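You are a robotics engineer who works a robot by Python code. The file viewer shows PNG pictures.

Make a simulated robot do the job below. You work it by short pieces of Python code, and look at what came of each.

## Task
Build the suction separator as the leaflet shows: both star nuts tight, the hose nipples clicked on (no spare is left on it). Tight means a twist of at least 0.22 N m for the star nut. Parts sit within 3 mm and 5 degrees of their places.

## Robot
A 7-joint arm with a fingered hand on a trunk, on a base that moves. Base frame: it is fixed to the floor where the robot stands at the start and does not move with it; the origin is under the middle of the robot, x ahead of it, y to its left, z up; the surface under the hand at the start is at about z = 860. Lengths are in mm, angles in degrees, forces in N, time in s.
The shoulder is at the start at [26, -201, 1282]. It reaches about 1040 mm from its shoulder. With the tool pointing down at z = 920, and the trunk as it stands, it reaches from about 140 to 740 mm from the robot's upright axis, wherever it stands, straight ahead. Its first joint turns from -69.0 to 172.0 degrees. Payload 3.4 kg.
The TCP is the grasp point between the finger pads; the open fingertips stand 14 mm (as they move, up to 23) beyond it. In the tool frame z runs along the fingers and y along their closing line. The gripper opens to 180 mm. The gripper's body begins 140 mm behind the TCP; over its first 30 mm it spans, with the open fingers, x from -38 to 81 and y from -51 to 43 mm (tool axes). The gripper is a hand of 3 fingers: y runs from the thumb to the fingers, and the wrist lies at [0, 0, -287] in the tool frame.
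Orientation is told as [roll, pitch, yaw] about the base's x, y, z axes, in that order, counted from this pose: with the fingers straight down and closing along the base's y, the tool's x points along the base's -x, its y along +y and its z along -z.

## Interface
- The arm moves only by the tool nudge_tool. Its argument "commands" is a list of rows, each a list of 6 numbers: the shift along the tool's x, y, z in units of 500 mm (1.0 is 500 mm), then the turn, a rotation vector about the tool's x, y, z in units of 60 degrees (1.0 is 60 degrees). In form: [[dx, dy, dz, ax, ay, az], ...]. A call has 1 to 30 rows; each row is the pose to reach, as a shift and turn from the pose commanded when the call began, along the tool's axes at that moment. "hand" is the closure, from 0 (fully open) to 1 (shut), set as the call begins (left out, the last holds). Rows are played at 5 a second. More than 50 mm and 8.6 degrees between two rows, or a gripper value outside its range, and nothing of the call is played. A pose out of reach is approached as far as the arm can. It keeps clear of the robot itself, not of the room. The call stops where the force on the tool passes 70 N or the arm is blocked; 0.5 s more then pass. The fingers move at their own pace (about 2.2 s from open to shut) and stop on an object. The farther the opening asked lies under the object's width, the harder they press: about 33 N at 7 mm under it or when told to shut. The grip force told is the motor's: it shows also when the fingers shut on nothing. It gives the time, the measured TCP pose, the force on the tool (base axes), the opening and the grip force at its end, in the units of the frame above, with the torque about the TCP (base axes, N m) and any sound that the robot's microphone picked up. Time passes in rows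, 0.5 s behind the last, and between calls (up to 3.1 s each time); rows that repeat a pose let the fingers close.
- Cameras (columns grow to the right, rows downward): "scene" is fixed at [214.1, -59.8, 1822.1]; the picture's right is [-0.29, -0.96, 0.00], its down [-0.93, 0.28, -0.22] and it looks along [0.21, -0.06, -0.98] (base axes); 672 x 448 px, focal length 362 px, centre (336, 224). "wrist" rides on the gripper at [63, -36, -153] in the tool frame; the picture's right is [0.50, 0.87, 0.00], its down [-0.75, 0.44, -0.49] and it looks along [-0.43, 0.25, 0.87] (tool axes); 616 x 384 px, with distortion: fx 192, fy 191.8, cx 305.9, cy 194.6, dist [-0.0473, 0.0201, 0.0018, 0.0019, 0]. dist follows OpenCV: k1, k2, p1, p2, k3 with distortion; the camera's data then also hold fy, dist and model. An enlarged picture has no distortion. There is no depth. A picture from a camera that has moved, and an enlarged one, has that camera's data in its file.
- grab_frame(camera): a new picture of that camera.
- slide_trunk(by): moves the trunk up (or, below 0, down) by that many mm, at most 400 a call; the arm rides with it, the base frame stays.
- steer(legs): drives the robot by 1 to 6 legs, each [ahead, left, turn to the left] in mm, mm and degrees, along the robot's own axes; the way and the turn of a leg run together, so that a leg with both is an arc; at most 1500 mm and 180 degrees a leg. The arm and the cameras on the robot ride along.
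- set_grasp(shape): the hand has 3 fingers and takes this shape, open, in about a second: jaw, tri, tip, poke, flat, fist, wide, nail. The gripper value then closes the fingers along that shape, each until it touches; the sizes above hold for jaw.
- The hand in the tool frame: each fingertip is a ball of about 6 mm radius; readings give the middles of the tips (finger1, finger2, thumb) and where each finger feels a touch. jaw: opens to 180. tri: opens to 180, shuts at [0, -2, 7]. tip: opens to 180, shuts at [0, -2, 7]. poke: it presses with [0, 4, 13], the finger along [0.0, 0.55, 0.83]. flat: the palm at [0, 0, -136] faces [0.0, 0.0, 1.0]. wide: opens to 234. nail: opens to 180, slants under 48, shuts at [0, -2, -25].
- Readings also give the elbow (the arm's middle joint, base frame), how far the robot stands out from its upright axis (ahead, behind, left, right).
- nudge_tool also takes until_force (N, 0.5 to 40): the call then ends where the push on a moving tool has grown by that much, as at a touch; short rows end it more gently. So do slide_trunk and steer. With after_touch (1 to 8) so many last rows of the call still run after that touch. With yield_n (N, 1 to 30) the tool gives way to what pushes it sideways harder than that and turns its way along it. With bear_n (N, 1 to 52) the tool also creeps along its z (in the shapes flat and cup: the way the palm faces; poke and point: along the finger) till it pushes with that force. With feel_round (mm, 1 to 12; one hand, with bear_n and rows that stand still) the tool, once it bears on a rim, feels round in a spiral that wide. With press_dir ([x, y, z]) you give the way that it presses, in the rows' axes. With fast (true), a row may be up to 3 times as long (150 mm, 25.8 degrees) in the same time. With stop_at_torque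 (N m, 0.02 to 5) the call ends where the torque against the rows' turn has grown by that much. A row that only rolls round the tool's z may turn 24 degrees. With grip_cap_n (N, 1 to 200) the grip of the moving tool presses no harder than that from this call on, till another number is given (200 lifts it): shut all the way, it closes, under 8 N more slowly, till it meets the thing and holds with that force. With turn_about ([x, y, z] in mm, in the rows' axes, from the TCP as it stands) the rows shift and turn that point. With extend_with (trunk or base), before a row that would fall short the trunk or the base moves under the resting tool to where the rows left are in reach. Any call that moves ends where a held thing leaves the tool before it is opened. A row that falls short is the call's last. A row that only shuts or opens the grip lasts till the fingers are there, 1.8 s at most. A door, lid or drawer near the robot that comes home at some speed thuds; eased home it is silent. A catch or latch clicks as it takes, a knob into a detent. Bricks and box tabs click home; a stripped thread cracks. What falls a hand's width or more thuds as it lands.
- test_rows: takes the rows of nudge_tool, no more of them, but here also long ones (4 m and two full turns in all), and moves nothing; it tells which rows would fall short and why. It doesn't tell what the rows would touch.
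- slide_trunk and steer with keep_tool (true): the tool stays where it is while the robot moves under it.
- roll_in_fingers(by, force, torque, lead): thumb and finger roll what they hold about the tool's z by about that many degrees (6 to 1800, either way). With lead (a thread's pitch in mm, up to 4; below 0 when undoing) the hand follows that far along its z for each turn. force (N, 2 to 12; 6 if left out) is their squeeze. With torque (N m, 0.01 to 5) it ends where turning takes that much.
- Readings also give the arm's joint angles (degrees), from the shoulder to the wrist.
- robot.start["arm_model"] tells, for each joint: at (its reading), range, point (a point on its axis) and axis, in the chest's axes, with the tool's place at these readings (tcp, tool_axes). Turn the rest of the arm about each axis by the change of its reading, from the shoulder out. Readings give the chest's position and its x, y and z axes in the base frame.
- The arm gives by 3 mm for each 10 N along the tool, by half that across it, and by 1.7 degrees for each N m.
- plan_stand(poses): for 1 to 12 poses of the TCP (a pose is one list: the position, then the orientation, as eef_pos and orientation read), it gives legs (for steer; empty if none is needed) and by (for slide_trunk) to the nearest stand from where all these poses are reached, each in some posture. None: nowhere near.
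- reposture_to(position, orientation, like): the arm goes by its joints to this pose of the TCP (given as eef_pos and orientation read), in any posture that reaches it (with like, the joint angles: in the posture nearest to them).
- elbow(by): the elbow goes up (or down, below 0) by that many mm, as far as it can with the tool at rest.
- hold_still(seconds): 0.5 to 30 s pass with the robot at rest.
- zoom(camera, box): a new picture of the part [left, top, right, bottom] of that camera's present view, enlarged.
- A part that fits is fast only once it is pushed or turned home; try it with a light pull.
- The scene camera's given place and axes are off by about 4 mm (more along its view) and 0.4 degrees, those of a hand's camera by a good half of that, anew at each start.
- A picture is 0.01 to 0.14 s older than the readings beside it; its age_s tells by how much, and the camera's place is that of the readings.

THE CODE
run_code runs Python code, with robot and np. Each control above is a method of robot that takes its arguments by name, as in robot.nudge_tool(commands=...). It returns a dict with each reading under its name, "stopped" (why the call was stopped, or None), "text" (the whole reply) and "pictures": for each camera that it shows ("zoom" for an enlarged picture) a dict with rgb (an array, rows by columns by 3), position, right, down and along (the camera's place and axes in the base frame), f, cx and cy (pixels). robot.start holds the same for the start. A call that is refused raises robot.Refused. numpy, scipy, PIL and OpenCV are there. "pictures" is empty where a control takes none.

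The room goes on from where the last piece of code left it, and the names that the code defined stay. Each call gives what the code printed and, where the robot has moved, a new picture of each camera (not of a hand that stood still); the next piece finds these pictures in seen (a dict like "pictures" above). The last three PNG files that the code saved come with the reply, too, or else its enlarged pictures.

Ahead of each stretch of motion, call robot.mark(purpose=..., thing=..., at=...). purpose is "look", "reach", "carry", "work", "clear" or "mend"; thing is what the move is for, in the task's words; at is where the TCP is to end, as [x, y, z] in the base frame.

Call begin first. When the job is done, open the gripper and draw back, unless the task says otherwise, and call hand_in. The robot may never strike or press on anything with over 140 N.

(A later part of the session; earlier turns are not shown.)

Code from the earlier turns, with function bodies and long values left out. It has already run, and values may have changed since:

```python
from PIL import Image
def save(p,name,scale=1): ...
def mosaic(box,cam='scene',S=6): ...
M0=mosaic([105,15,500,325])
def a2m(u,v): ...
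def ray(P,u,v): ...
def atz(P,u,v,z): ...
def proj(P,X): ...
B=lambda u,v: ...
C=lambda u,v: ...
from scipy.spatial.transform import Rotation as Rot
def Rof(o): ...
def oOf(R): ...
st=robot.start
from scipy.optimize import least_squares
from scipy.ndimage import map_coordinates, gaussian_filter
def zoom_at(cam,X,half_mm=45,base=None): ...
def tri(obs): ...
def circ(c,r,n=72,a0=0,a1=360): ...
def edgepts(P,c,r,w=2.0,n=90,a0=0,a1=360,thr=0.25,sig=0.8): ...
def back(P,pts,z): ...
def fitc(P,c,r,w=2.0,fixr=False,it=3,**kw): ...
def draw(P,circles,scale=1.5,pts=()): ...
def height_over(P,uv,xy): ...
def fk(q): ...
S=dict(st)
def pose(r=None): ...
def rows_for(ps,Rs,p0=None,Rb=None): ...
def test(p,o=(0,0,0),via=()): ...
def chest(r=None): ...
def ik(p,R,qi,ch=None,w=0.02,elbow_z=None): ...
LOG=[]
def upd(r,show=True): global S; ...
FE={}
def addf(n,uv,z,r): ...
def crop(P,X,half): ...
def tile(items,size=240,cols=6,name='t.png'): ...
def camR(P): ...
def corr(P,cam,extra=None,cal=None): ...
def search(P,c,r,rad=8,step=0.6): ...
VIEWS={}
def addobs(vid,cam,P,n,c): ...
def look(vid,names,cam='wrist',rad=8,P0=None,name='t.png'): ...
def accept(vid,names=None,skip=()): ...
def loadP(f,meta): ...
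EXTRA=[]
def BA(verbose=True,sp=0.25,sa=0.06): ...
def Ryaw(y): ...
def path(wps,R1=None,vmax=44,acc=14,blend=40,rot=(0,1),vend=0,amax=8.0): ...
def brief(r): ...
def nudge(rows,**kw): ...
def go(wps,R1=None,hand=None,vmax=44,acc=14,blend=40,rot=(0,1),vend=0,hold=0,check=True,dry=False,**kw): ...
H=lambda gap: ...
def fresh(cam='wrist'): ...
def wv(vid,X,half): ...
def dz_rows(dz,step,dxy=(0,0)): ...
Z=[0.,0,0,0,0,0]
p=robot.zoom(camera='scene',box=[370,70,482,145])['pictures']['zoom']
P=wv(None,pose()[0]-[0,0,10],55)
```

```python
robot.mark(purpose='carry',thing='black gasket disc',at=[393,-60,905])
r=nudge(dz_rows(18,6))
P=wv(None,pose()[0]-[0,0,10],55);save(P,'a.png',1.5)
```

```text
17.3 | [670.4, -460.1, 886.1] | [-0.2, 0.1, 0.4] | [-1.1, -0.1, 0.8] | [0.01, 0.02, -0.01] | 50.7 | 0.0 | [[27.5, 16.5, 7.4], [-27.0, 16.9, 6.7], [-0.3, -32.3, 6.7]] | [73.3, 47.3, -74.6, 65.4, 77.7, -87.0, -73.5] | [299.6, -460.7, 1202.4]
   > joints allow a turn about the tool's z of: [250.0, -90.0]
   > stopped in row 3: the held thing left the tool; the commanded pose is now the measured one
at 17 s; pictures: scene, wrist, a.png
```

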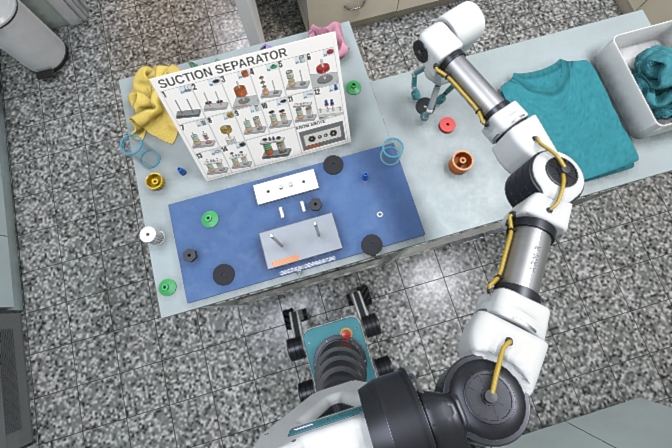

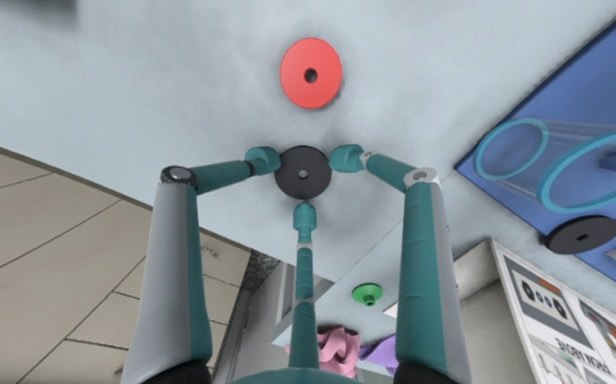

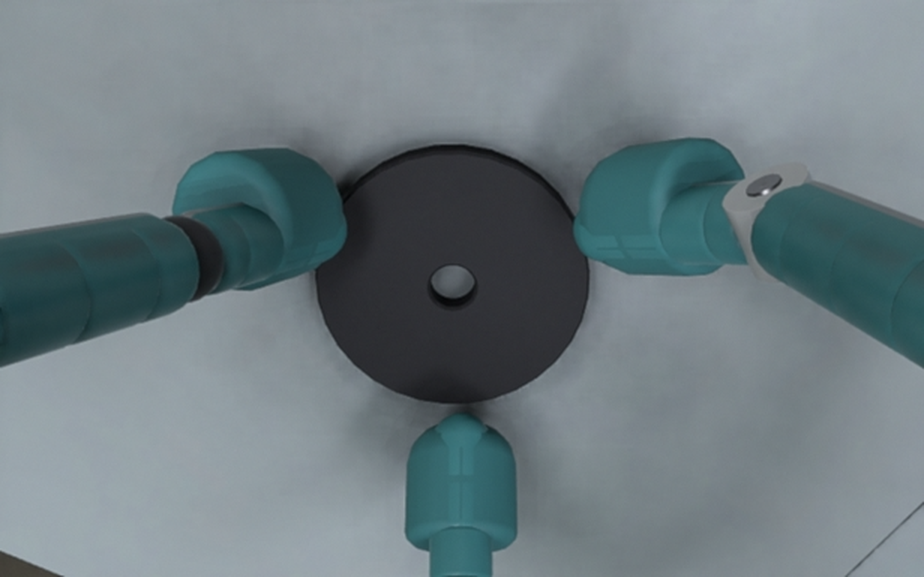

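```python
base=corr(fresh(),'wrist');pt,Rt=pose()
P=corr(zoom_at('wrist',[669,-462,865],33,base=base),'wrist')
# top edge on far side, bottom edge on near side
cam=P['position'];print(cam)
az=np.degrees(np.arctan2(cam[1]+462,cam[0]-669))
ct,rt,q=fitc(P,[669,-462,865],28,w=2.5,a0=az+100,a1=az+260,fixr=True);print(ct,rt,q)
# radial intensity profile toward the camera
e=np.array([np.cos(np.radians(az)),np.sin(np.radians(az)),0])
s=np.arange(-32,34,0.1);uv=proj(P,ct+s[:,None]*e)
g=P['rgb'].astype(float).mean(2);pr=map_coordinates(g,[uv[:,1],uv[:,0]],order=1)
d=np.abs(np.gradient(gaussian_filter(pr,1)))
from scipy.signal import find_peaks
for i in find_peaks(d,height=0.5)[0]:print(round(s[i],2),round(d[i],1))
print('cam h',cam[2]-865,'dist',np.hypot(cam[0]-ct[0],cam[1]-ct[1]))
save(P,'a.png',2)
X=pt+Rt@np.array(S['fingertips'][0]);p=zoom_at('wrist',X,20,base=base);save(p,'b.png',1.5)
X=pt+Rt@np.array(S['fingertips'][1]);p=zoom_at('scene',X,20,base=corr(seen['scene'],'scene'));save(p,'c.png',2)
```

```text
[ 608.72319791 -495.88053271 1039.00592372]
[ 670.27953077 -461.02003818  865.        ] 28 0.3
-30.6 0.7
-25.3 0.5
-23.7 0.5
-14.9 0.6
-9.6 2.9
-8.7 5.1
-7.2 0.5
-6.7 12.3
-5.9 0.7
-5.2 0.5
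-4.4 1.2
-3.8 1.6
0.1 16.4
0.6 4.2
18.1 0.6
23.3 4.2
24.0 2.9
24.7 1.1
25.2 18.0
25.9 3.2
26.5 2.9
27.0 2.6
28.0 1.2
28.7 0.7
29.6 0.8
31.6 0.7
32.4 0.8
cam h 174.00592371985476 dist 70.74203978475957
at 17 s; pictures: a.png, b.png, c.png
```

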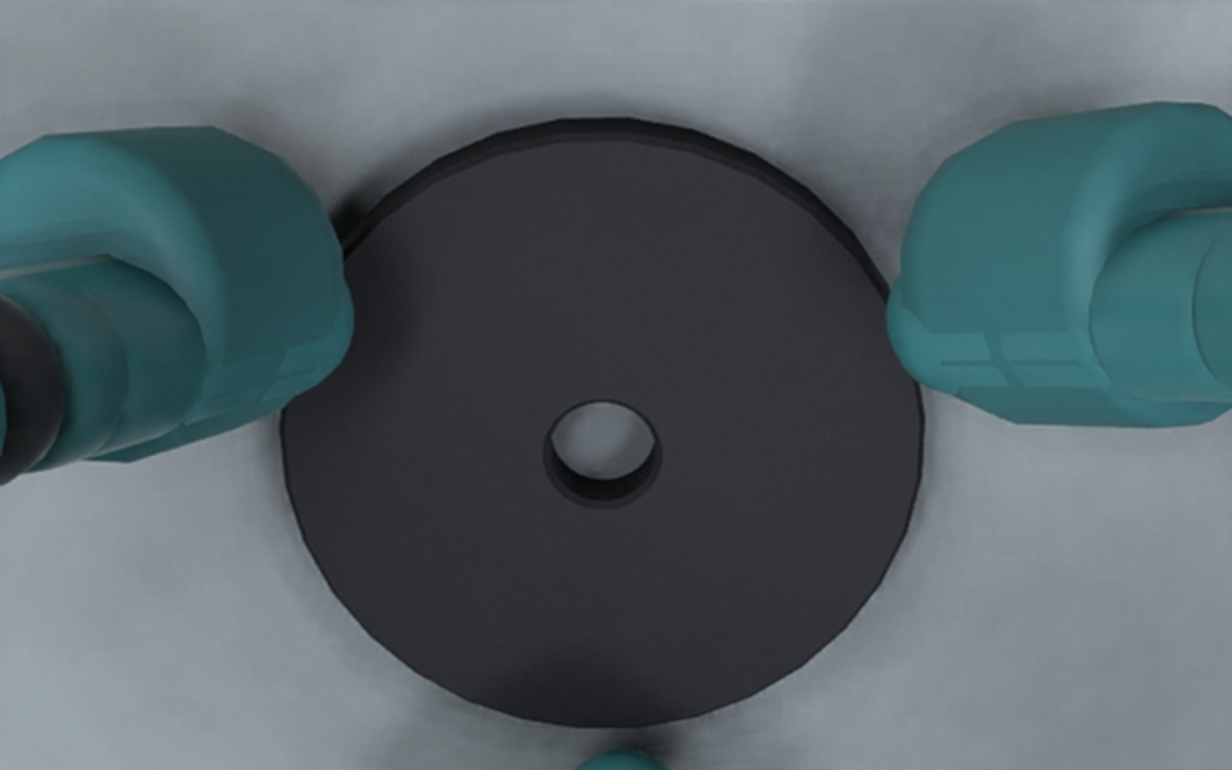

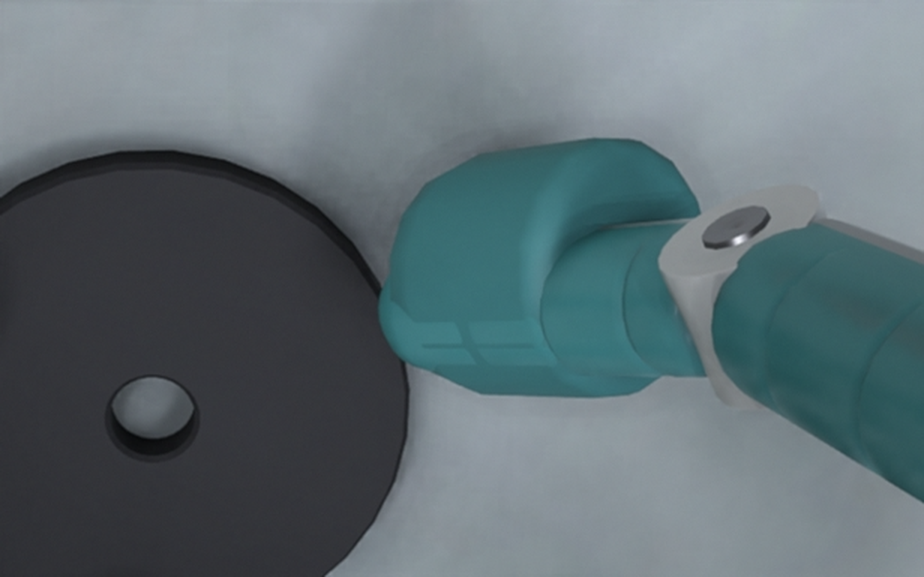

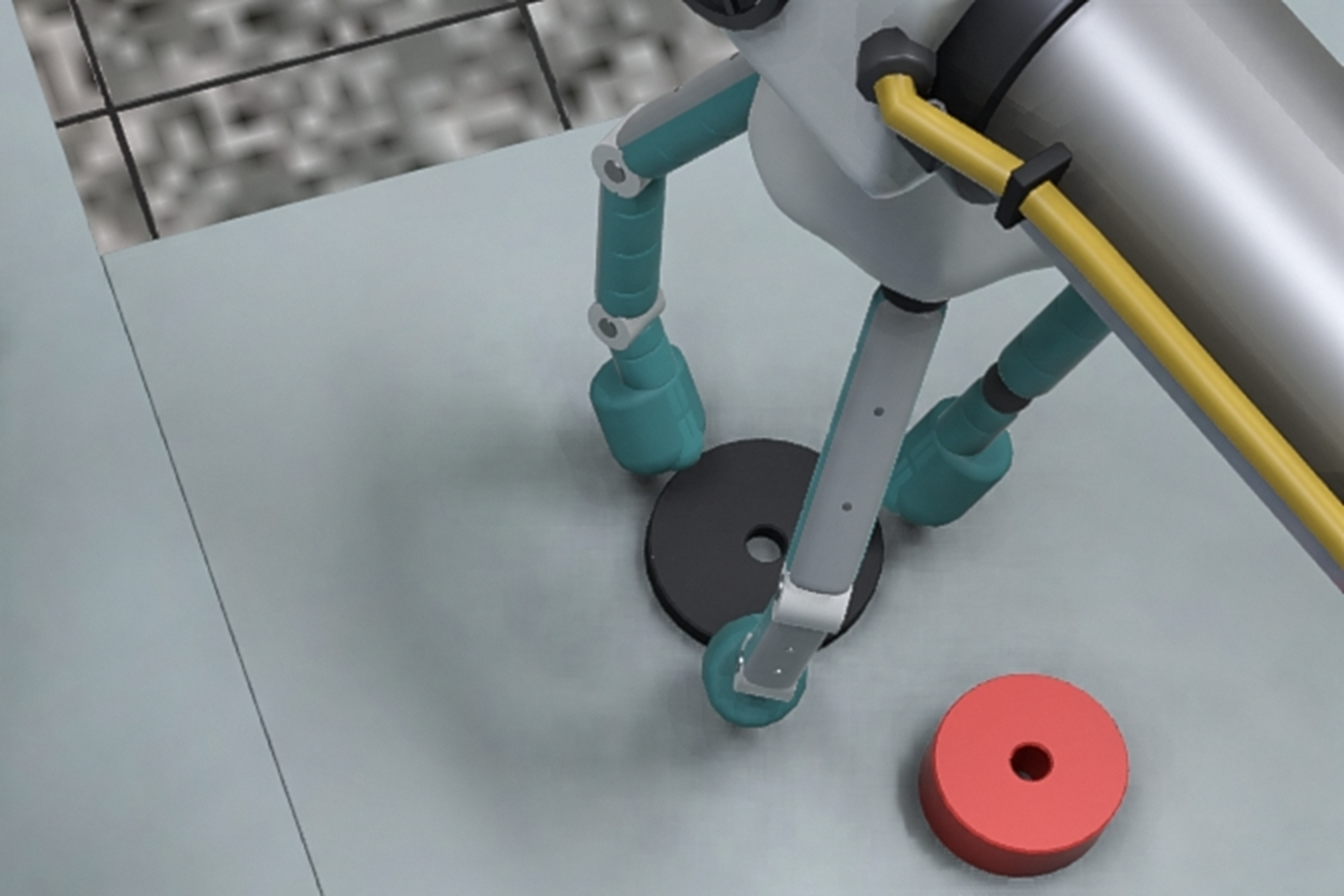

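```python
def fit_disc(P,c,r,th,w=3.0,fixr=True,n=120):
    # silhouette of a short cylinder with its top centre at c
    c=np.array(c,float)
    for it in range(4):
        az=np.degrees(np.arctan2(P['position'][1]-c[1],P['position'][0]-c[0]))
        ww=w if it<2 else 1.0
        far=edgepts(P,c-[0,0,.5],r,w=ww,n=n//2,a0=az+80,a1=az+280);near=edgepts(P,c-[0,0,th-.5],r,w=ww,n=n//3,a0=az-55,a1=az+55)
        X=np.vstack([back(P,a,z) for a,z in((far,c[2]-.5),(near,c[2]-th+.5)) if len(a)])
        f=lambda q:np.hypot(X[:,0]-q[0],X[:,1]-q[1])-(r if fixr else q[2])
        s=least_squares(f,[c[0],c[1],r],loss='cauchy',f_scale=0.2);c[:2]=s.x[:2]
        if not fixr:r=s.x[2]
    return c,r,np.mean(np.abs(f(s.x))<0.3)
for z in (865,866,867):
    c,rr,q=fit_disc(P,[673,-459,z],28,6,fixr=False);print(c,rr,q,Rt.T@(c-pt))
Image.fromarray(draw(P,[(c,rr),(c,5.1)],2)).save('a.png')
```

```text
[ 675.01022988 -460.11533912  865.        ] 28.34934419197795 1.0 [-4.64682985  0.02610088 21.09195927]
[ 674.63323851 -460.31821486  866.        ] 28.184624407810812 1.0 [-4.26668659 -0.17762517 20.09332628]
[ 674.25626698 -460.52107568  867.        ] 28.019869095250716 1.0 [-3.88656327 -0.38133643 19.0946932 ]
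at 17 s; pictures: a.png
```

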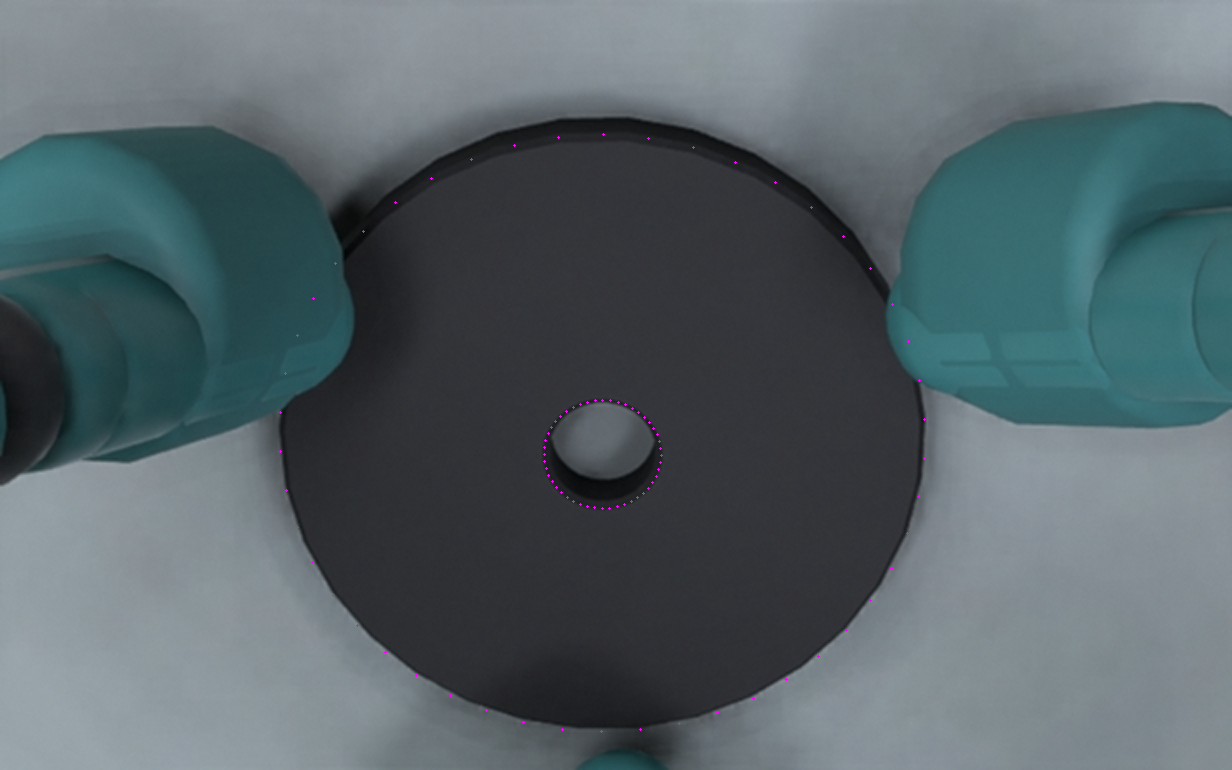

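```python
robot.mark(purpose='mend',thing='black gasket disc',at=[674,-460,873])
r=go([[674,-460.4,884],[674,-460.4,875]],Ryaw(0.4),hand=H(67),vmax=5,acc=3,blend=2)
r=nudge([Z]*5,bear_n=8)
r=nudge([Z]*2,hand=H(40),grip_cap_n=12)
P=wv(None,pose()[0]-[0,0,10],45);save(P,'a.png',1.5)
```

```text
18.6 | [674.0, -460.6, 876.8] | [-0.2, 0.0, 0.4] | [0.2, 0.1, 0.5] | [0.0, 0.0, 0.01] | 66.7 | 0.1 | [[33.4, 19.2, 7.0], [-34.4, 20.2, 7.0], [-0.3, -39.1, 6.7]] | [72.7, 46.2, -74.7, 63.4, 77.3, -86.0, -74.5] | [301.4, -457.3, 1197.2]
   > joints allow a turn about the tool's z of: [250.0, -90.0]
20.2 | [673.7, -462.5, 873.9] | [0.2, -0.1, 0.6] | [-1.5, -2.1, 8.5] | [0.15, 0.05, 0.05] | 66.8 | 0.0 | [[35.4, 19.2, 6.4], [-34.4, 20.2, 7.0], [0.4, -40.1, 6.8]] | [72.5, 45.8, -74.4, 62.3, 77.5, -85.7, -75.2] | [305.0, -453.7, 1197.6]
   > mean force: [-0.64, -0.51, 6.64]
   > touch: [[34.8, 20.2, 14.0], [-35.4, 19.7, 13.6], -]
   > joints allow a turn about the tool's z of: [250.0, -90.0]
21.5 | [675.1, -460.6, 875.2] | [-0.2, -0.3, 0.4] | [-0.3, -0.2, 9.8] | [-0.02, 0.08, 0.0] | 49.9 | 5.1 | [[28.2, 16.3, 6.5], [-25.6, 15.5, 6.1], [0.0, -28.0, 6.0]] | [72.6, 45.8, -74.5, 62.5, 77.3, -85.6, -75.0] | [304.4, -454.2, 1198.3]
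   > mean force: [-0.25, -0.22, 8.85]
   > touch: [[26.3, 15.0, 8.6], [-23.0, 12.6, 9.4], [0.7, -25.9, 9.0]]
   > joints allow a turn about the tool's z of: [250.0, -90.0]
at 21 s; pictures: scene, wrist, a.png
```

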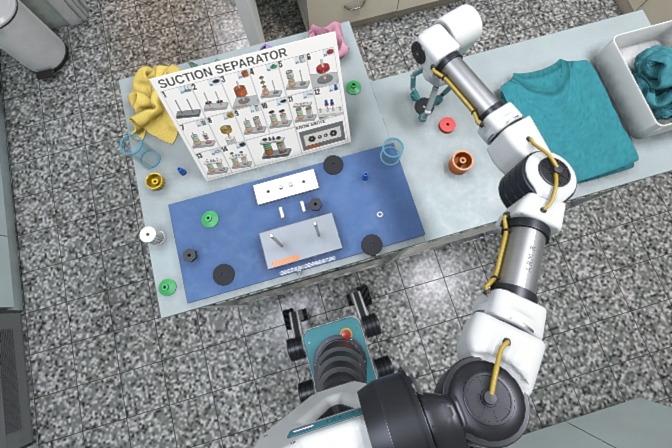

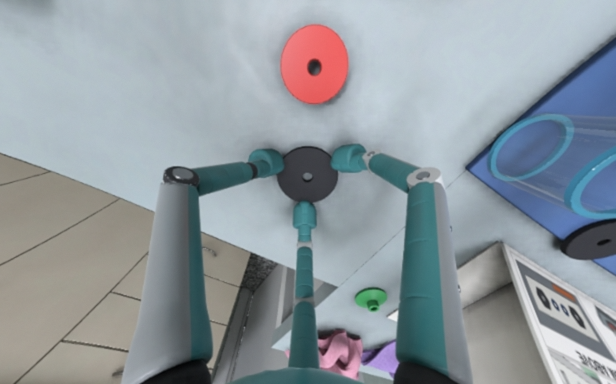

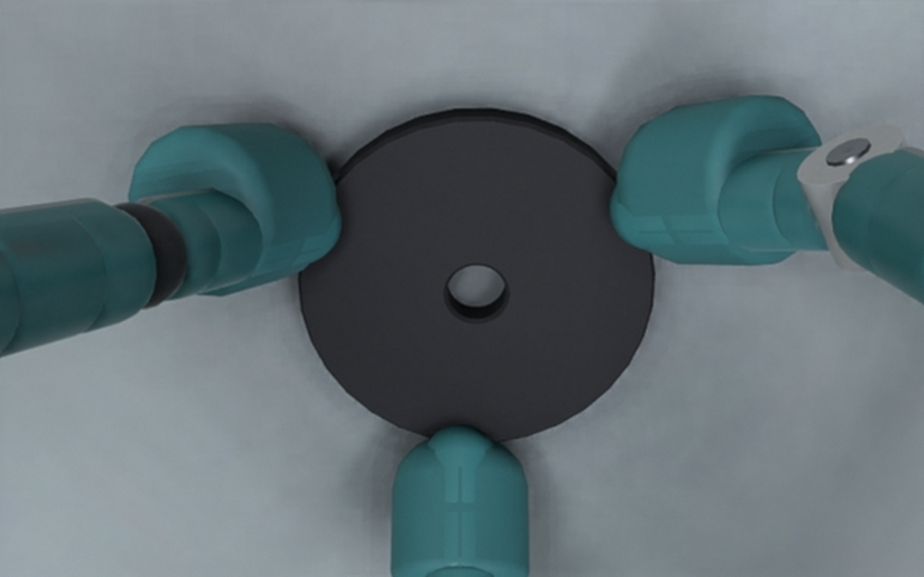

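```python
robot.mark(purpose='carry',thing='black gasket disc',at=[393,-60,905])
r=nudge(dz_rows(15,3))
P=wv(None,pose()[0]-[0,0,10],45);save(P,'a.png',1.5)
```

```text
23.1 | [673.4, -462.8, 884.3] | [0.0, 0.0, 0.4] | [-0.5, -0.8, -0.3] | [-0.01, -0.02, -0.02] | 43.7 | 11.7 | [[26.0, 15.0, 6.8], [-22.8, 13.5, 7.3], [0.4, -25.1, 6.7]] | [73.1, 46.6, -74.1, 64.1, 77.4, -86.9, -74.3] | [301.4, -459.2, 1203.1]
   > touch: [[26.4, 12.4, 14.7], [-24.9, 11.9, 13.7], [2.6, -27.2, 13.2]]
   > joints allow a turn about the tool's z of: [250.0, -90.0]
at 23 s; pictures: scene, wrist, a.png
```

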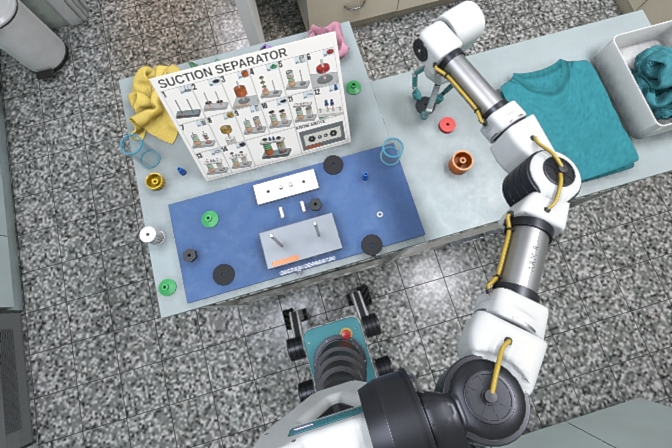

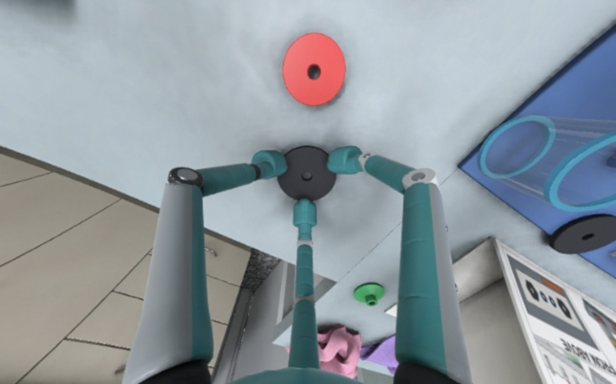

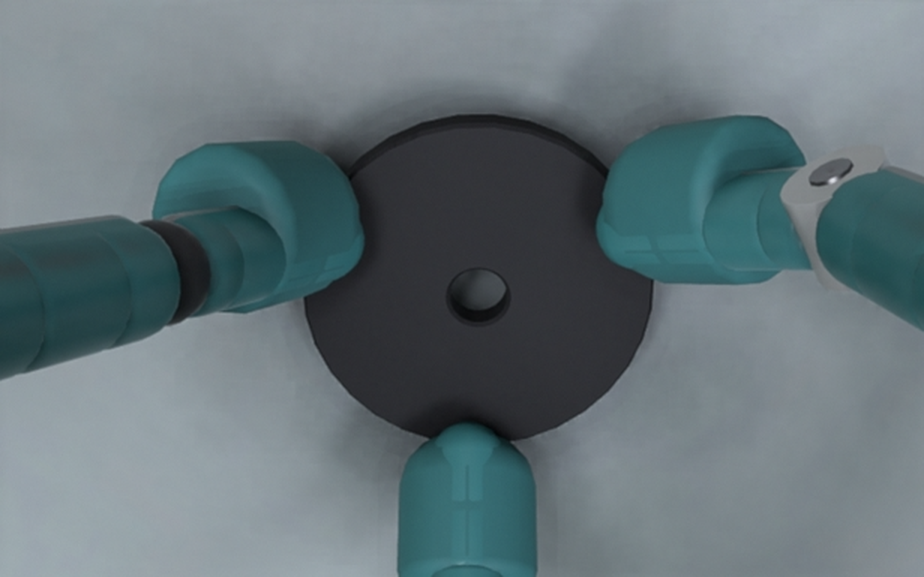

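```python
CAMT=None
def toolcam(P):
    # express a wrist picture in the tool frame (x,y kept; flipped so that z is up): returns picture with pose in 'hand world'
    pt,Rt=pose()
    raw=P.get('raw') or (np.array(P['position'],float),camR(P))
    return Rt.T@(raw[0]-pt),Rt.T@raw[1]
print(toolcam(P))
print(toolcam(seen['wrist']))
def held_disc(r=28.1,th=6,zt=13,show='a.png',fixr=False):
    pt,Rt=pose()
    P=wv(None,pt+Rt@[0,0,zt],r+14)
    c=pt+Rt@[0,0,zt]
    c=search(P,c,r,rad=5)
    for i in range(3):
        c,rr,q=fit_disc(P,c,r,th,fixr=False,w=2)
        # move along the ray so that the radius fits
        o=P['position'];c=o+(c-o)*r/rr
    print('held',(Rt.T@(c-pt)).round(2),'world',c.round(2),'q',round(q,2))
    if show:Image.fromarray(draw(P,[(c,r),(c,5.1)],1.5)).save(show)
    return Rt.T@(c-pt)
h=held_disc()
r=nudge(dz_rows(24,6))
h=held_disc(show='b.png')
```

```text
(array([  63.44978523,  -35.55790705, -152.7       ]), array([[ 0.50039796, -0.75253149, -0.42813344],
       [ 0.86579403,  0.43585135,  0.24583389],
       [ 0.00160479, -0.49369015,  0.8696364 ]]))
(array([  63.44978523,  -35.55790705, -152.7       ]), array([[ 0.50039796, -0.75253149, -0.42813344],
       [ 0.86579403,  0.43585135,  0.24583389],
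       [ 0.00160479, -0.49369015,  0.8696364 ]]))
held [-0.47  2.84 11.92] world [ 673.85 -459.96  872.38] q 0.99
24.6 | [673.8, -461.4, 908.3] | [0.0, -0.1, 0.4] | [-0.2, -0.3, 0.6] | [0.01, 0.0, 0.0] | 43.4 | 12.0 | [[25.2, 14.7, 6.7], [-22.8, 13.5, 7.3], [0.4, -25.1, 6.7]] | [74.6, 47.2, -73.3, 65.4, 77.6, -89.3, -73.8] | [302.7, -460.4, 1213.1]
   > touch: [[26.9, 11.5, 14.2], [-25.1, 11.5, 13.7], [3.3, -27.5, 13.3]]
   > joints allow a turn about the tool's z of: [250.0, -90.0]
held [ 0.07  2.01 13.05] world [ 673.74 -459.39  895.25] q 0.99
at 25 s; pictures: scene, wrist, a.png, b.png
```

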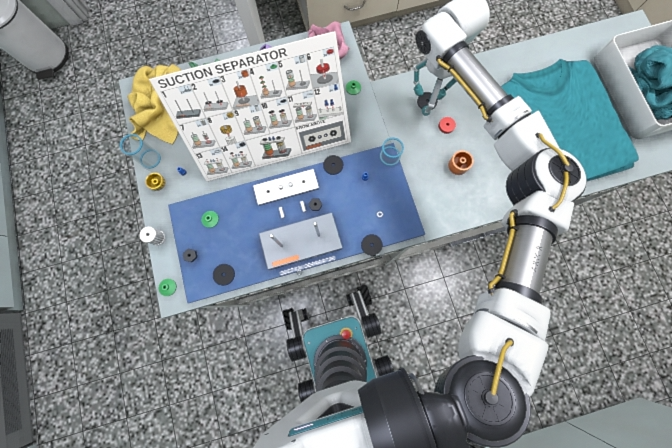

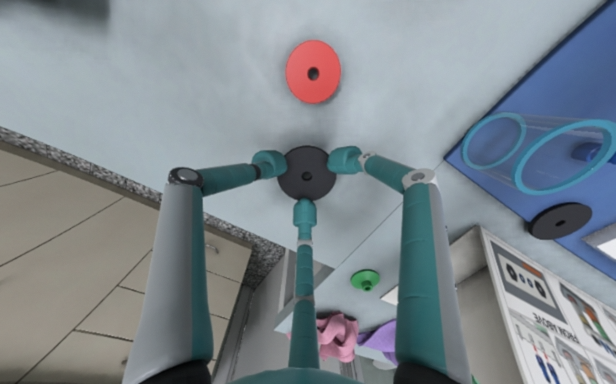

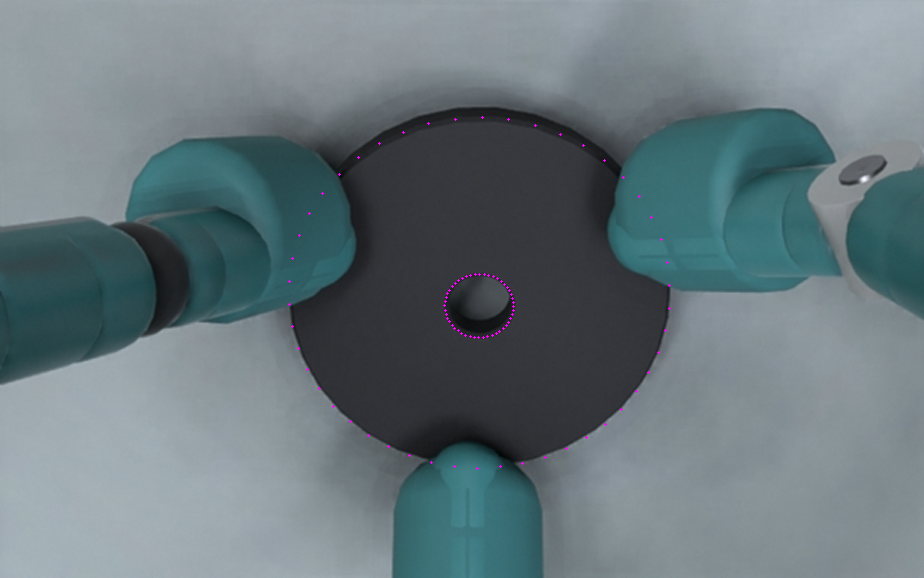

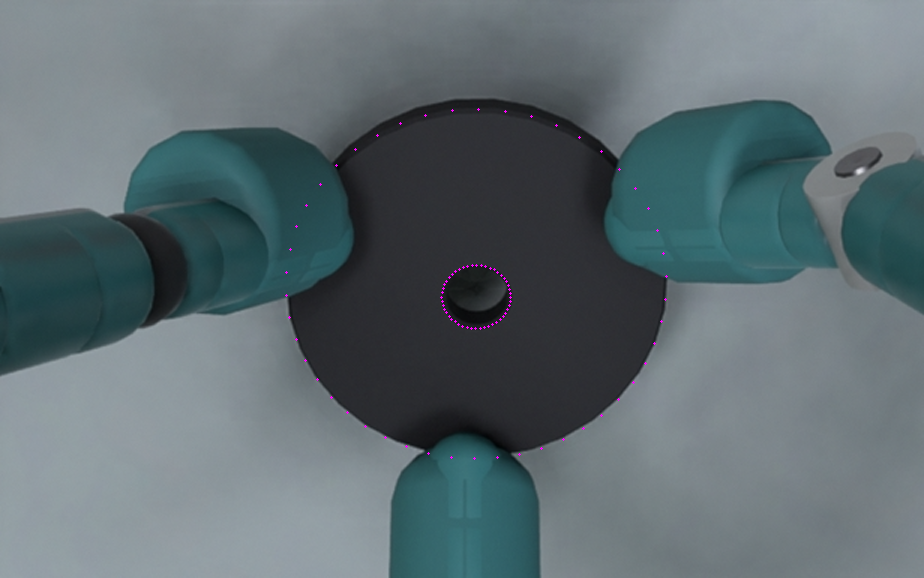

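```python
g=robot.grab_frame(camera='wrist');print({k:v for k,v in g.items() if k!='pictures'})
for vid,rd in [('w0',st),('w1',LOG[0]),('w2',LOG[1]),('w3',LOG[2])]:
    pt,Rt=pose(rd);raw=VIEWS[vid][1]
    print(vid,(Rt.T@(raw[0]-pt)).round(2),Rot.from_matrix(Rt.T@raw[1]).as_euler('xyz',degrees=True).round(2))
pt,Rt=pose();P=g['pictures']['wrist'];print((Rt.T@(P['position']-pt)).round(2),Rot.from_matrix(Rt.T@camR(P)).as_euler('xyz',degrees=True).round(2))
for i in range(3):
    P=fresh();print(P['position'],P['along'],P['right'],P['age_s'])
```

```text
{'stopped': None, 'text': 'taken', 'taken': ''}
w0 [  61.86  -38.31 -150.98] [-29.68  -0.06  59.85]
w1 [  63.89  -38.46 -150.85] [-2.965e+01  2.000e-02  6.000e+01]
w2 [  64.27  -35.95 -152.68] [-29.53   0.11  59.98]
w3 [  63.62  -36.19 -153.56] [-29.49   0.08  59.96]
[  63.69  -36.05 -152.01] [-29.41  -0.12  60.01]
[ 610.1 -497.9 1060.2] [ 0.426   0.2469 -0.8704] [-0.5059  0.8626 -0.003 ] 0.034
[ 610.1 -497.9 1060.2] [ 0.426   0.2469 -0.8704] [-0.5059  0.8626 -0.003 ] 0.034
[ 610.1 -497.9 1060.2] [ 0.426   0.2469 -0.8704] [-0.5059  0.8626 -0.003 ] 0.034
at 25 s; pictures: none, as the robot has not moved
```

```python
it=look('w4',['red','greenR','nipR','plateHR'],rad=6,name='u.png');accept('w4',['red','greenR'])
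r=go([[650,-425,1010],[520,-220,1095],[428,-80,1090]],Ryaw(-60),vmax=38,acc=9,blend=90,rot=(0.1,0.95))
```

```text
w4 red [0.54 0.52 0.  ] 5.22 0.76
w4 greenR [-0.28 -0.67  0.  ] 4.53 1.0
28.5 | [428.0, -80.1, 1090.7] | [0.0, 0.0, -60.0] | [-0.8, 0.5, -0.8] | [-0.01, -0.03, 0.01] | 43.4 | 11.1 | [[25.2, 14.7, 6.7], [-24.3, 13.2, 7.2], [0.4, -25.1, 6.7]] | [92.4, 40.2, -74.6, 131.1, 101.6, -101.8, 62.1] | [338.3, -423.8, 1303.7]
   > touch: [[26.1, 12.3, 14.0], [-24.9, 10.9, 14.1], [4.0, -26.7, 12.8]]
   > joints allow a turn about the tool's z of: [110.0, -230.0]
at 29 s; pictures: scene, wrist, u.png
```

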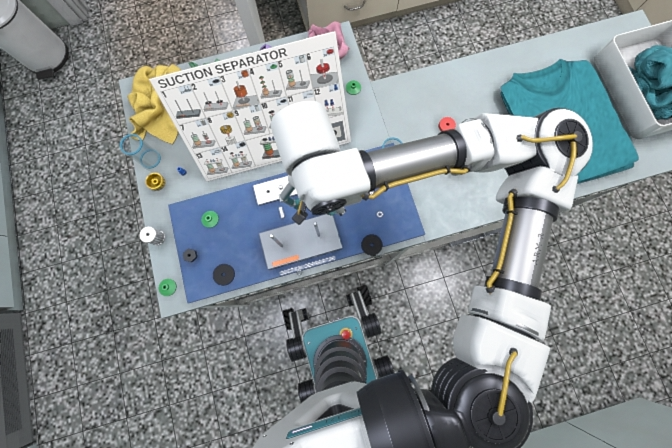

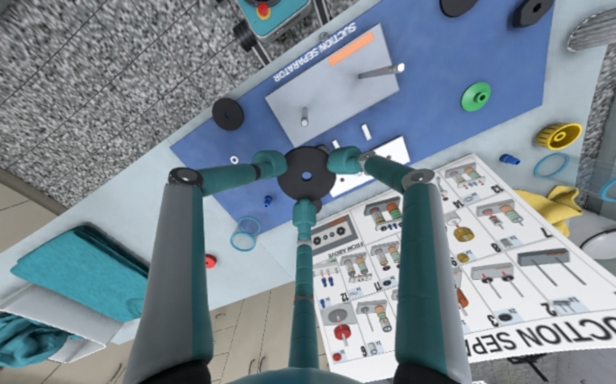

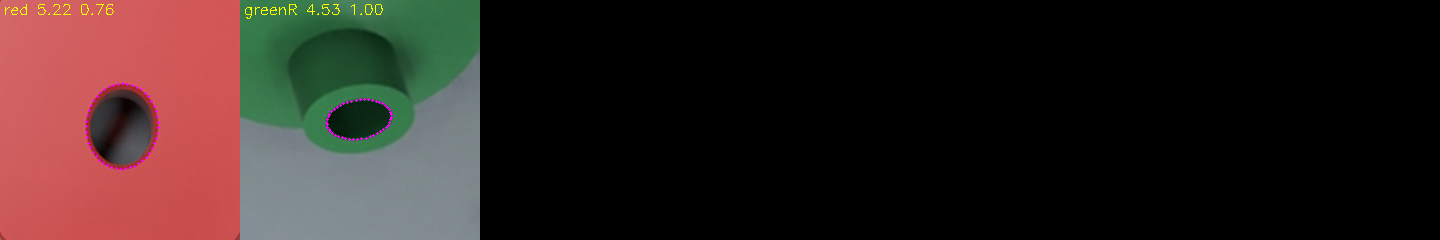

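```python
BA(sp=0.4,sa=0.12,verbose=False)
def refresh_single():
    # features seen only by the scene camera keep their height
    pass
it=look('w5',['rodL','rodR','plateHR','plateHL','washR','nipR','nipL','greenM','yellow','nutL','red','filter','tubeL','tubeS'],rad=9)
P=wv(None,[393,-10,930],95);save(P,'a.png',2);PB=P
```

```text
w5 rodL [-0.59  0.76  0.  ] 3.13 1.0
w5 rodR [-0.69 -2.49  0.  ] 3.1 1.0
w5 plateHR [ 0.66 -1.57  0.  ] 4.82 1.0
w5 plateHL [ 0.7  -1.29  0.  ] 4.79 0.68
w5 washR [ 0.51 -1.27  0.  ] 7.85 1.0
w5 nipR [ 0.38 -1.52  0.  ] 3.79 1.0
w5 nipL [ 1.62 -0.4   0.  ] 3.87 1.0
w5 greenM [1.15 0.02 0.  ] 4.64 1.0
w5 yellow [ 1.33 -0.53  0.  ] 4.59 1.0
w5 nutL [0.31 3.61 0.  ] 4.22 0.98
w5 red [ 0.51 -1.52  0.  ] 4.4 0.66
w5 tubeS [ 0.38 -4.31  0.  ] 28.9 0.52
at 29 s; pictures: t.png, a.png
```

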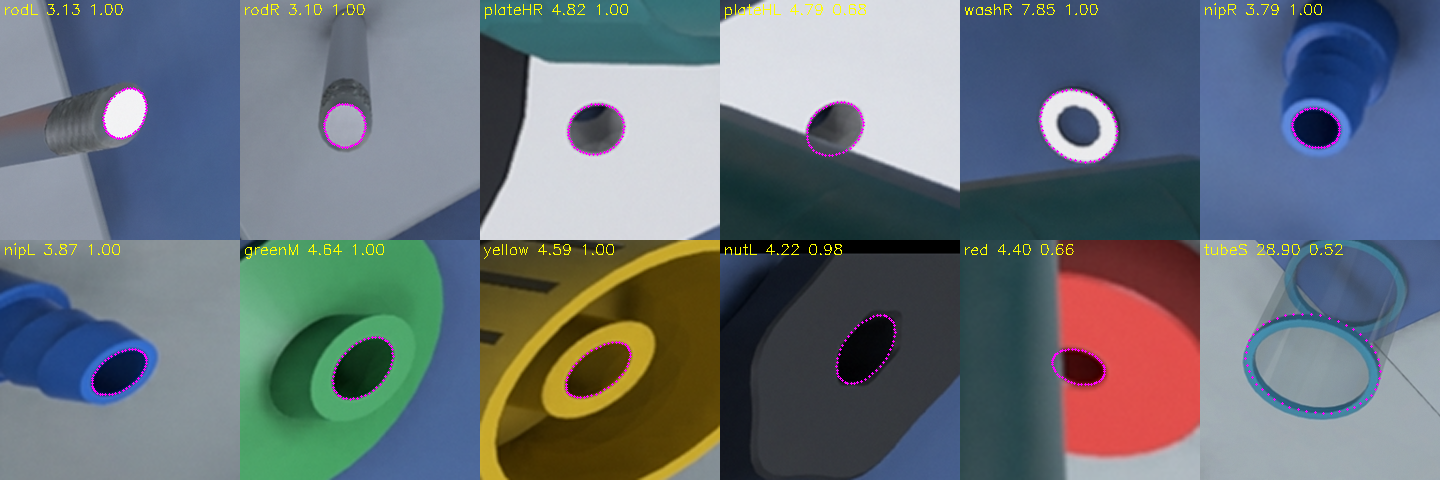

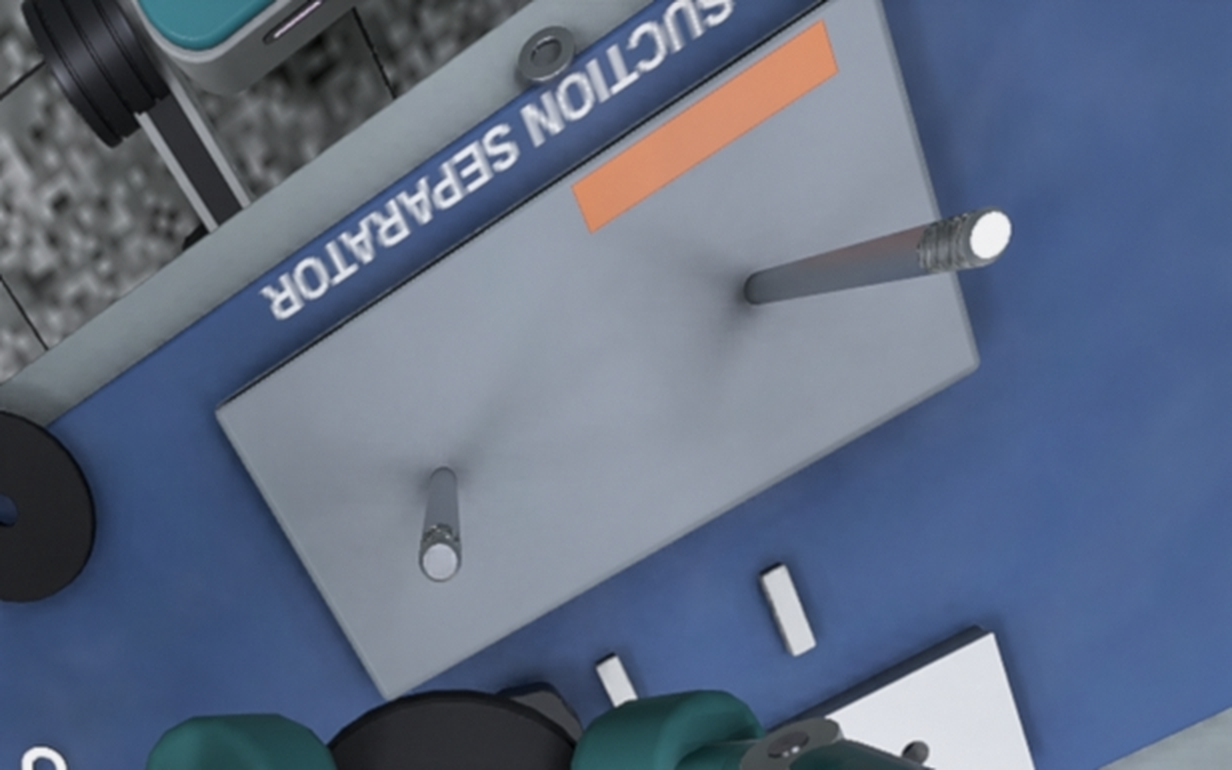

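```python
accept('w5',skip=['tubeS','red','plateHL'])
def line_edge(P,A,Bp,w=1.5,n=24,m=0.15):
    im=P['rgb'].astype(np.float32);d=(Bp-A)/np.linalg.norm(Bp-A);nn=np.array([-d[1],d[0],0])
    t=np.linspace(m,1-m,n);s=np.linspace(-w,w,41)
    X=A+t[:,None,None]*(Bp-A)+s[None,:,None]*nn
    uv=proj(P,X)
    prof=np.stack([map_coordinates(gaussian_filter(im[...,k],0.8),[uv[...,1],uv[...,0]],order=1,mode='nearest') for k in range(3)],-1)
    g=gaussian_filter(np.linalg.norm(np.gradient(prof,axis=1),axis=-1),(0,1.2))
    j=g[:,2:-2].argmax(1)+2;ii=np.arange(n);gm=g[ii,j];den=np.minimum(g[ii,j-1]-2*gm+g[ii,j+1],-1e-9)
    o=s[j]+np.clip(0.5*(g[ii,j-1]-g[ii,j+1])/den,-1,1)*(s[1]-s[0])
    r=least_squares(lambda q:q[0]+q[1]*t-o,[np.median(o),0],loss='cauchy',f_scale=0.1)
    qq=np.mean(np.abs(r.fun)<0.2)
    return A+r.x[0]*nn,Bp+(r.x[0]+r.x[1])*nn,qq
def fitquad(P,Cn,w=1.5,it=2):
    Cn=np.array(Cn,float)
    for k in range(it):
        Ls=[line_edge(P,Cn[i],Cn[(i+1)%4],w=w if k==0 else 0.8) for i in range(4)]
        new=[]
        for i in range(4):
            a,b,_=Ls[i-1];c,d,_=Ls[i]
            t=np.linalg.solve(np.array([(b-a)[:2],-(d-c)[:2]]).T,(c-a)[:2]);new.append(a+t[0]*(b-a))
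        Cn=np.array(new)
    return Cn,min(l[2] for l in Ls)
M0c=corr(M0,'scene')
QUAD={'lab':([B(1002,884),B(1159,839),B(1165,864),B(1008,909)],883,[(820,20),(573,187),(592,232),(838,72)]),
      'barL':([B(1044,556),B(1061,552),B(1076,612),B(1059,617)],872,[(817,647),(797,657),(762,575),(781,563)])}
items=[]
for n,(uvs,z,wuv) in QUAD.items():
    Cn=np.array([atz(M0c,*u,z) for u in uvs]);Cn,q=fitquad(crop(M0c,Cn.mean(0),50),Cn,w=1.2);print(n,Cn.round(2),q)
    for i in range(4):FE[f'{n}{i}']=[Cn[i].copy(),0];addobs('s0','scene',M0c,f'{n}{i}',Cn[i])
    Cw=np.array([atz(PB,u/2,v/2,z) for u,v in wuv])
    Cw=np.array([Cw[np.linalg.norm(Cw-c,axis=1).argmin()] for c in Cn])
    Pq=wv(None,Cw.mean(0),45);Cw,q=fitquad(Pq,Cw,w=1.2);print(Cw.round(2),q)
    for i in range(4):addobs('w5','wrist',Pq,f'{n}{i}',Cw[i])
EXTRA[:]=[lambda X,c:(X['rodL'][2]-X['rodR'][2])/0.1, lambda X,c:(X['plateHL'][2]-X['plateHR'][2])/0.1,
          lambda X,c:np.array([X[f'lab{i}'][2]-X['lab0'][2] for i in (1,2,3)])/0.1, lambda X,c:np.array([X[f'barL{i}'][2]-X['barL0'][2] for i in (1,2,3)])/0.1]
BA(sp=0.4,sa=0.1)
print(np.linalg.norm(FE['rodL'][0]-FE['rodR'][0]),np.linalg.norm(FE['plateHL'][0]-FE['plateHR'][0]))
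```

```text
lab [[359.89  77.22 883.  ]
 [359.3    6.56 883.  ]
 [347.05   6.65 883.  ]
 [347.62  77.4  883.  ]] 1.0
[[358.72  77.7  883.  ]
 [358.17   5.63 883.  ]
 [345.7    5.72 883.  ]
 [346.24  77.8  883.  ]] 1.0
barL [[499.68  23.96 872.  ]
 [499.61  15.99 872.  ]
 [469.87  16.23 872.  ]
 [469.88  24.06 872.  ]] 1.0
[[500.53  22.84 872.  ]
 [500.53  15.12 872.  ]
 [470.6   15.13 872.  ]
 [470.44  23.   872.  ]] 1.0
cost 11.2 nobs 66
scene [ 4.5   1.98  1.96 -0.35 -0.63 -0.26] [1.63 1.62 2.75 0.1  0.1  0.11]
wrist [ 0.5  -0.54 -0.88  0.01  0.26 -0.16] [0.92 1.43 2.2  0.09 0.08 0.12]
w0 [0.13 0.11 0.01 0.02 0.07 0.05]
w1 [ 0.16 -0.28 -0.07  0.07  0.07 -0.06]
w2 [-0.24  0.23  0.65 -0.04 -0.06 -0.03]
w3 [-0.03  0.19 -0.19 -0.09 -0.01  0.06]
w4 [-0.06 -0.19 -0.45  0.    0.02 -0.01]
w5 [ 0.05 -0.07  0.05  0.03 -0.05 -0.04]
barL0 [496.86  22.49 876.64] [1.21 1.   3.4 ] [0.06 0.05]
barL1 [496.83  14.75 876.64] [1.2  0.98 3.4 ] [0.12 0.09]
barL2 [467.27  14.83 876.64] [1.13 1.01 3.4 ] [0.05 0.04]
barL3 [467.18  22.62 876.64] [1.14 1.03 3.4 ] [0.05 0.04]
filter [515.65 361.84 908.  ] [16.77 23.4  50.  ] [0.]
greenL [375.59 357.64 879.78] [1.24 1.58 3.04] [0.06 0.14]
greenM [520.5  209.22 886.76] [1.1  1.23 2.8 ] [0.04 0.03]
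greenR [ 791.84 -279.71  878.25] [0.8  0.75 2.57] [0.06 0.47 0.04 0.05 0.06 0.06]
lab0 [356.92  74.8  892.7 ] [1.04 1.17 2.71] [0.08 0.04]
lab1 [356.41   4.74 892.7 ] [1.01 1.09 2.71] [0.06 0.03]
lab2 [344.28   4.82 892.7 ] [1.02 1.1  2.71] [0.06 0.03]
lab3 [344.78  74.92 892.7 ] [1.05 1.18 2.71] [0.02 0.01]
nipL [676.91 254.98 890.82] [1.2  1.21 2.87] [0.01 0.01]
nipR [ 513.35 -227.11  898.53] [0.83 0.88 2.52] [0.04 0.1  0.02 0.01 0.05]
nutL [437.34 278.04 885.73] [1.17 1.39 2.74] [0.04 0.02]
nutR [475.57 -75.01 886.11] [0.85 0.93 2.64] [0.05 0.1 ]
orange [ 474.79 -489.2   900.84] [1.13 1.01 2.61] [0.02 0.02]
plateHL [547.26  38.29 882.4 ] [0.86 0.91 2.61] [0.02 0.04 0.02]
plateHR [546.56 -61.57 882.4 ] [0.8  0.83 2.6 ] [0.06 0.05 0.01 0.04]
red [ 596.56 -498.61  873.98] [1.02 0.95 2.53] [0.05 0.2  0.04 0.03 0.01 0.04]
rodL [ 390.52   39.51 1038.99] [0.91 1.05 2.66] [0.02 0.01]
rodR [ 389.74  -60.33 1038.99] [0.87 0.94 2.66] [0.04 0.01]
tubeL [746.08 338.36 957.  ] [31.07 23.35 50.  ] [0.]
tubeS [ 557.56 -316.15  918.  ] [19.24 14.04 50.  ] [0.]
washR [ 402.49 -234.27  870.09] [0.95 1.03 2.53] [0.07 0.11 0.01 0.03]
yellow [665.33 328.99 880.73] [1.2  1.28 2.82] [0.07 0.07 0.02]
99.83407020014491 99.86718687289263
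at 29 s; pictures: 242_zoom.png, 244_zoom.png
```

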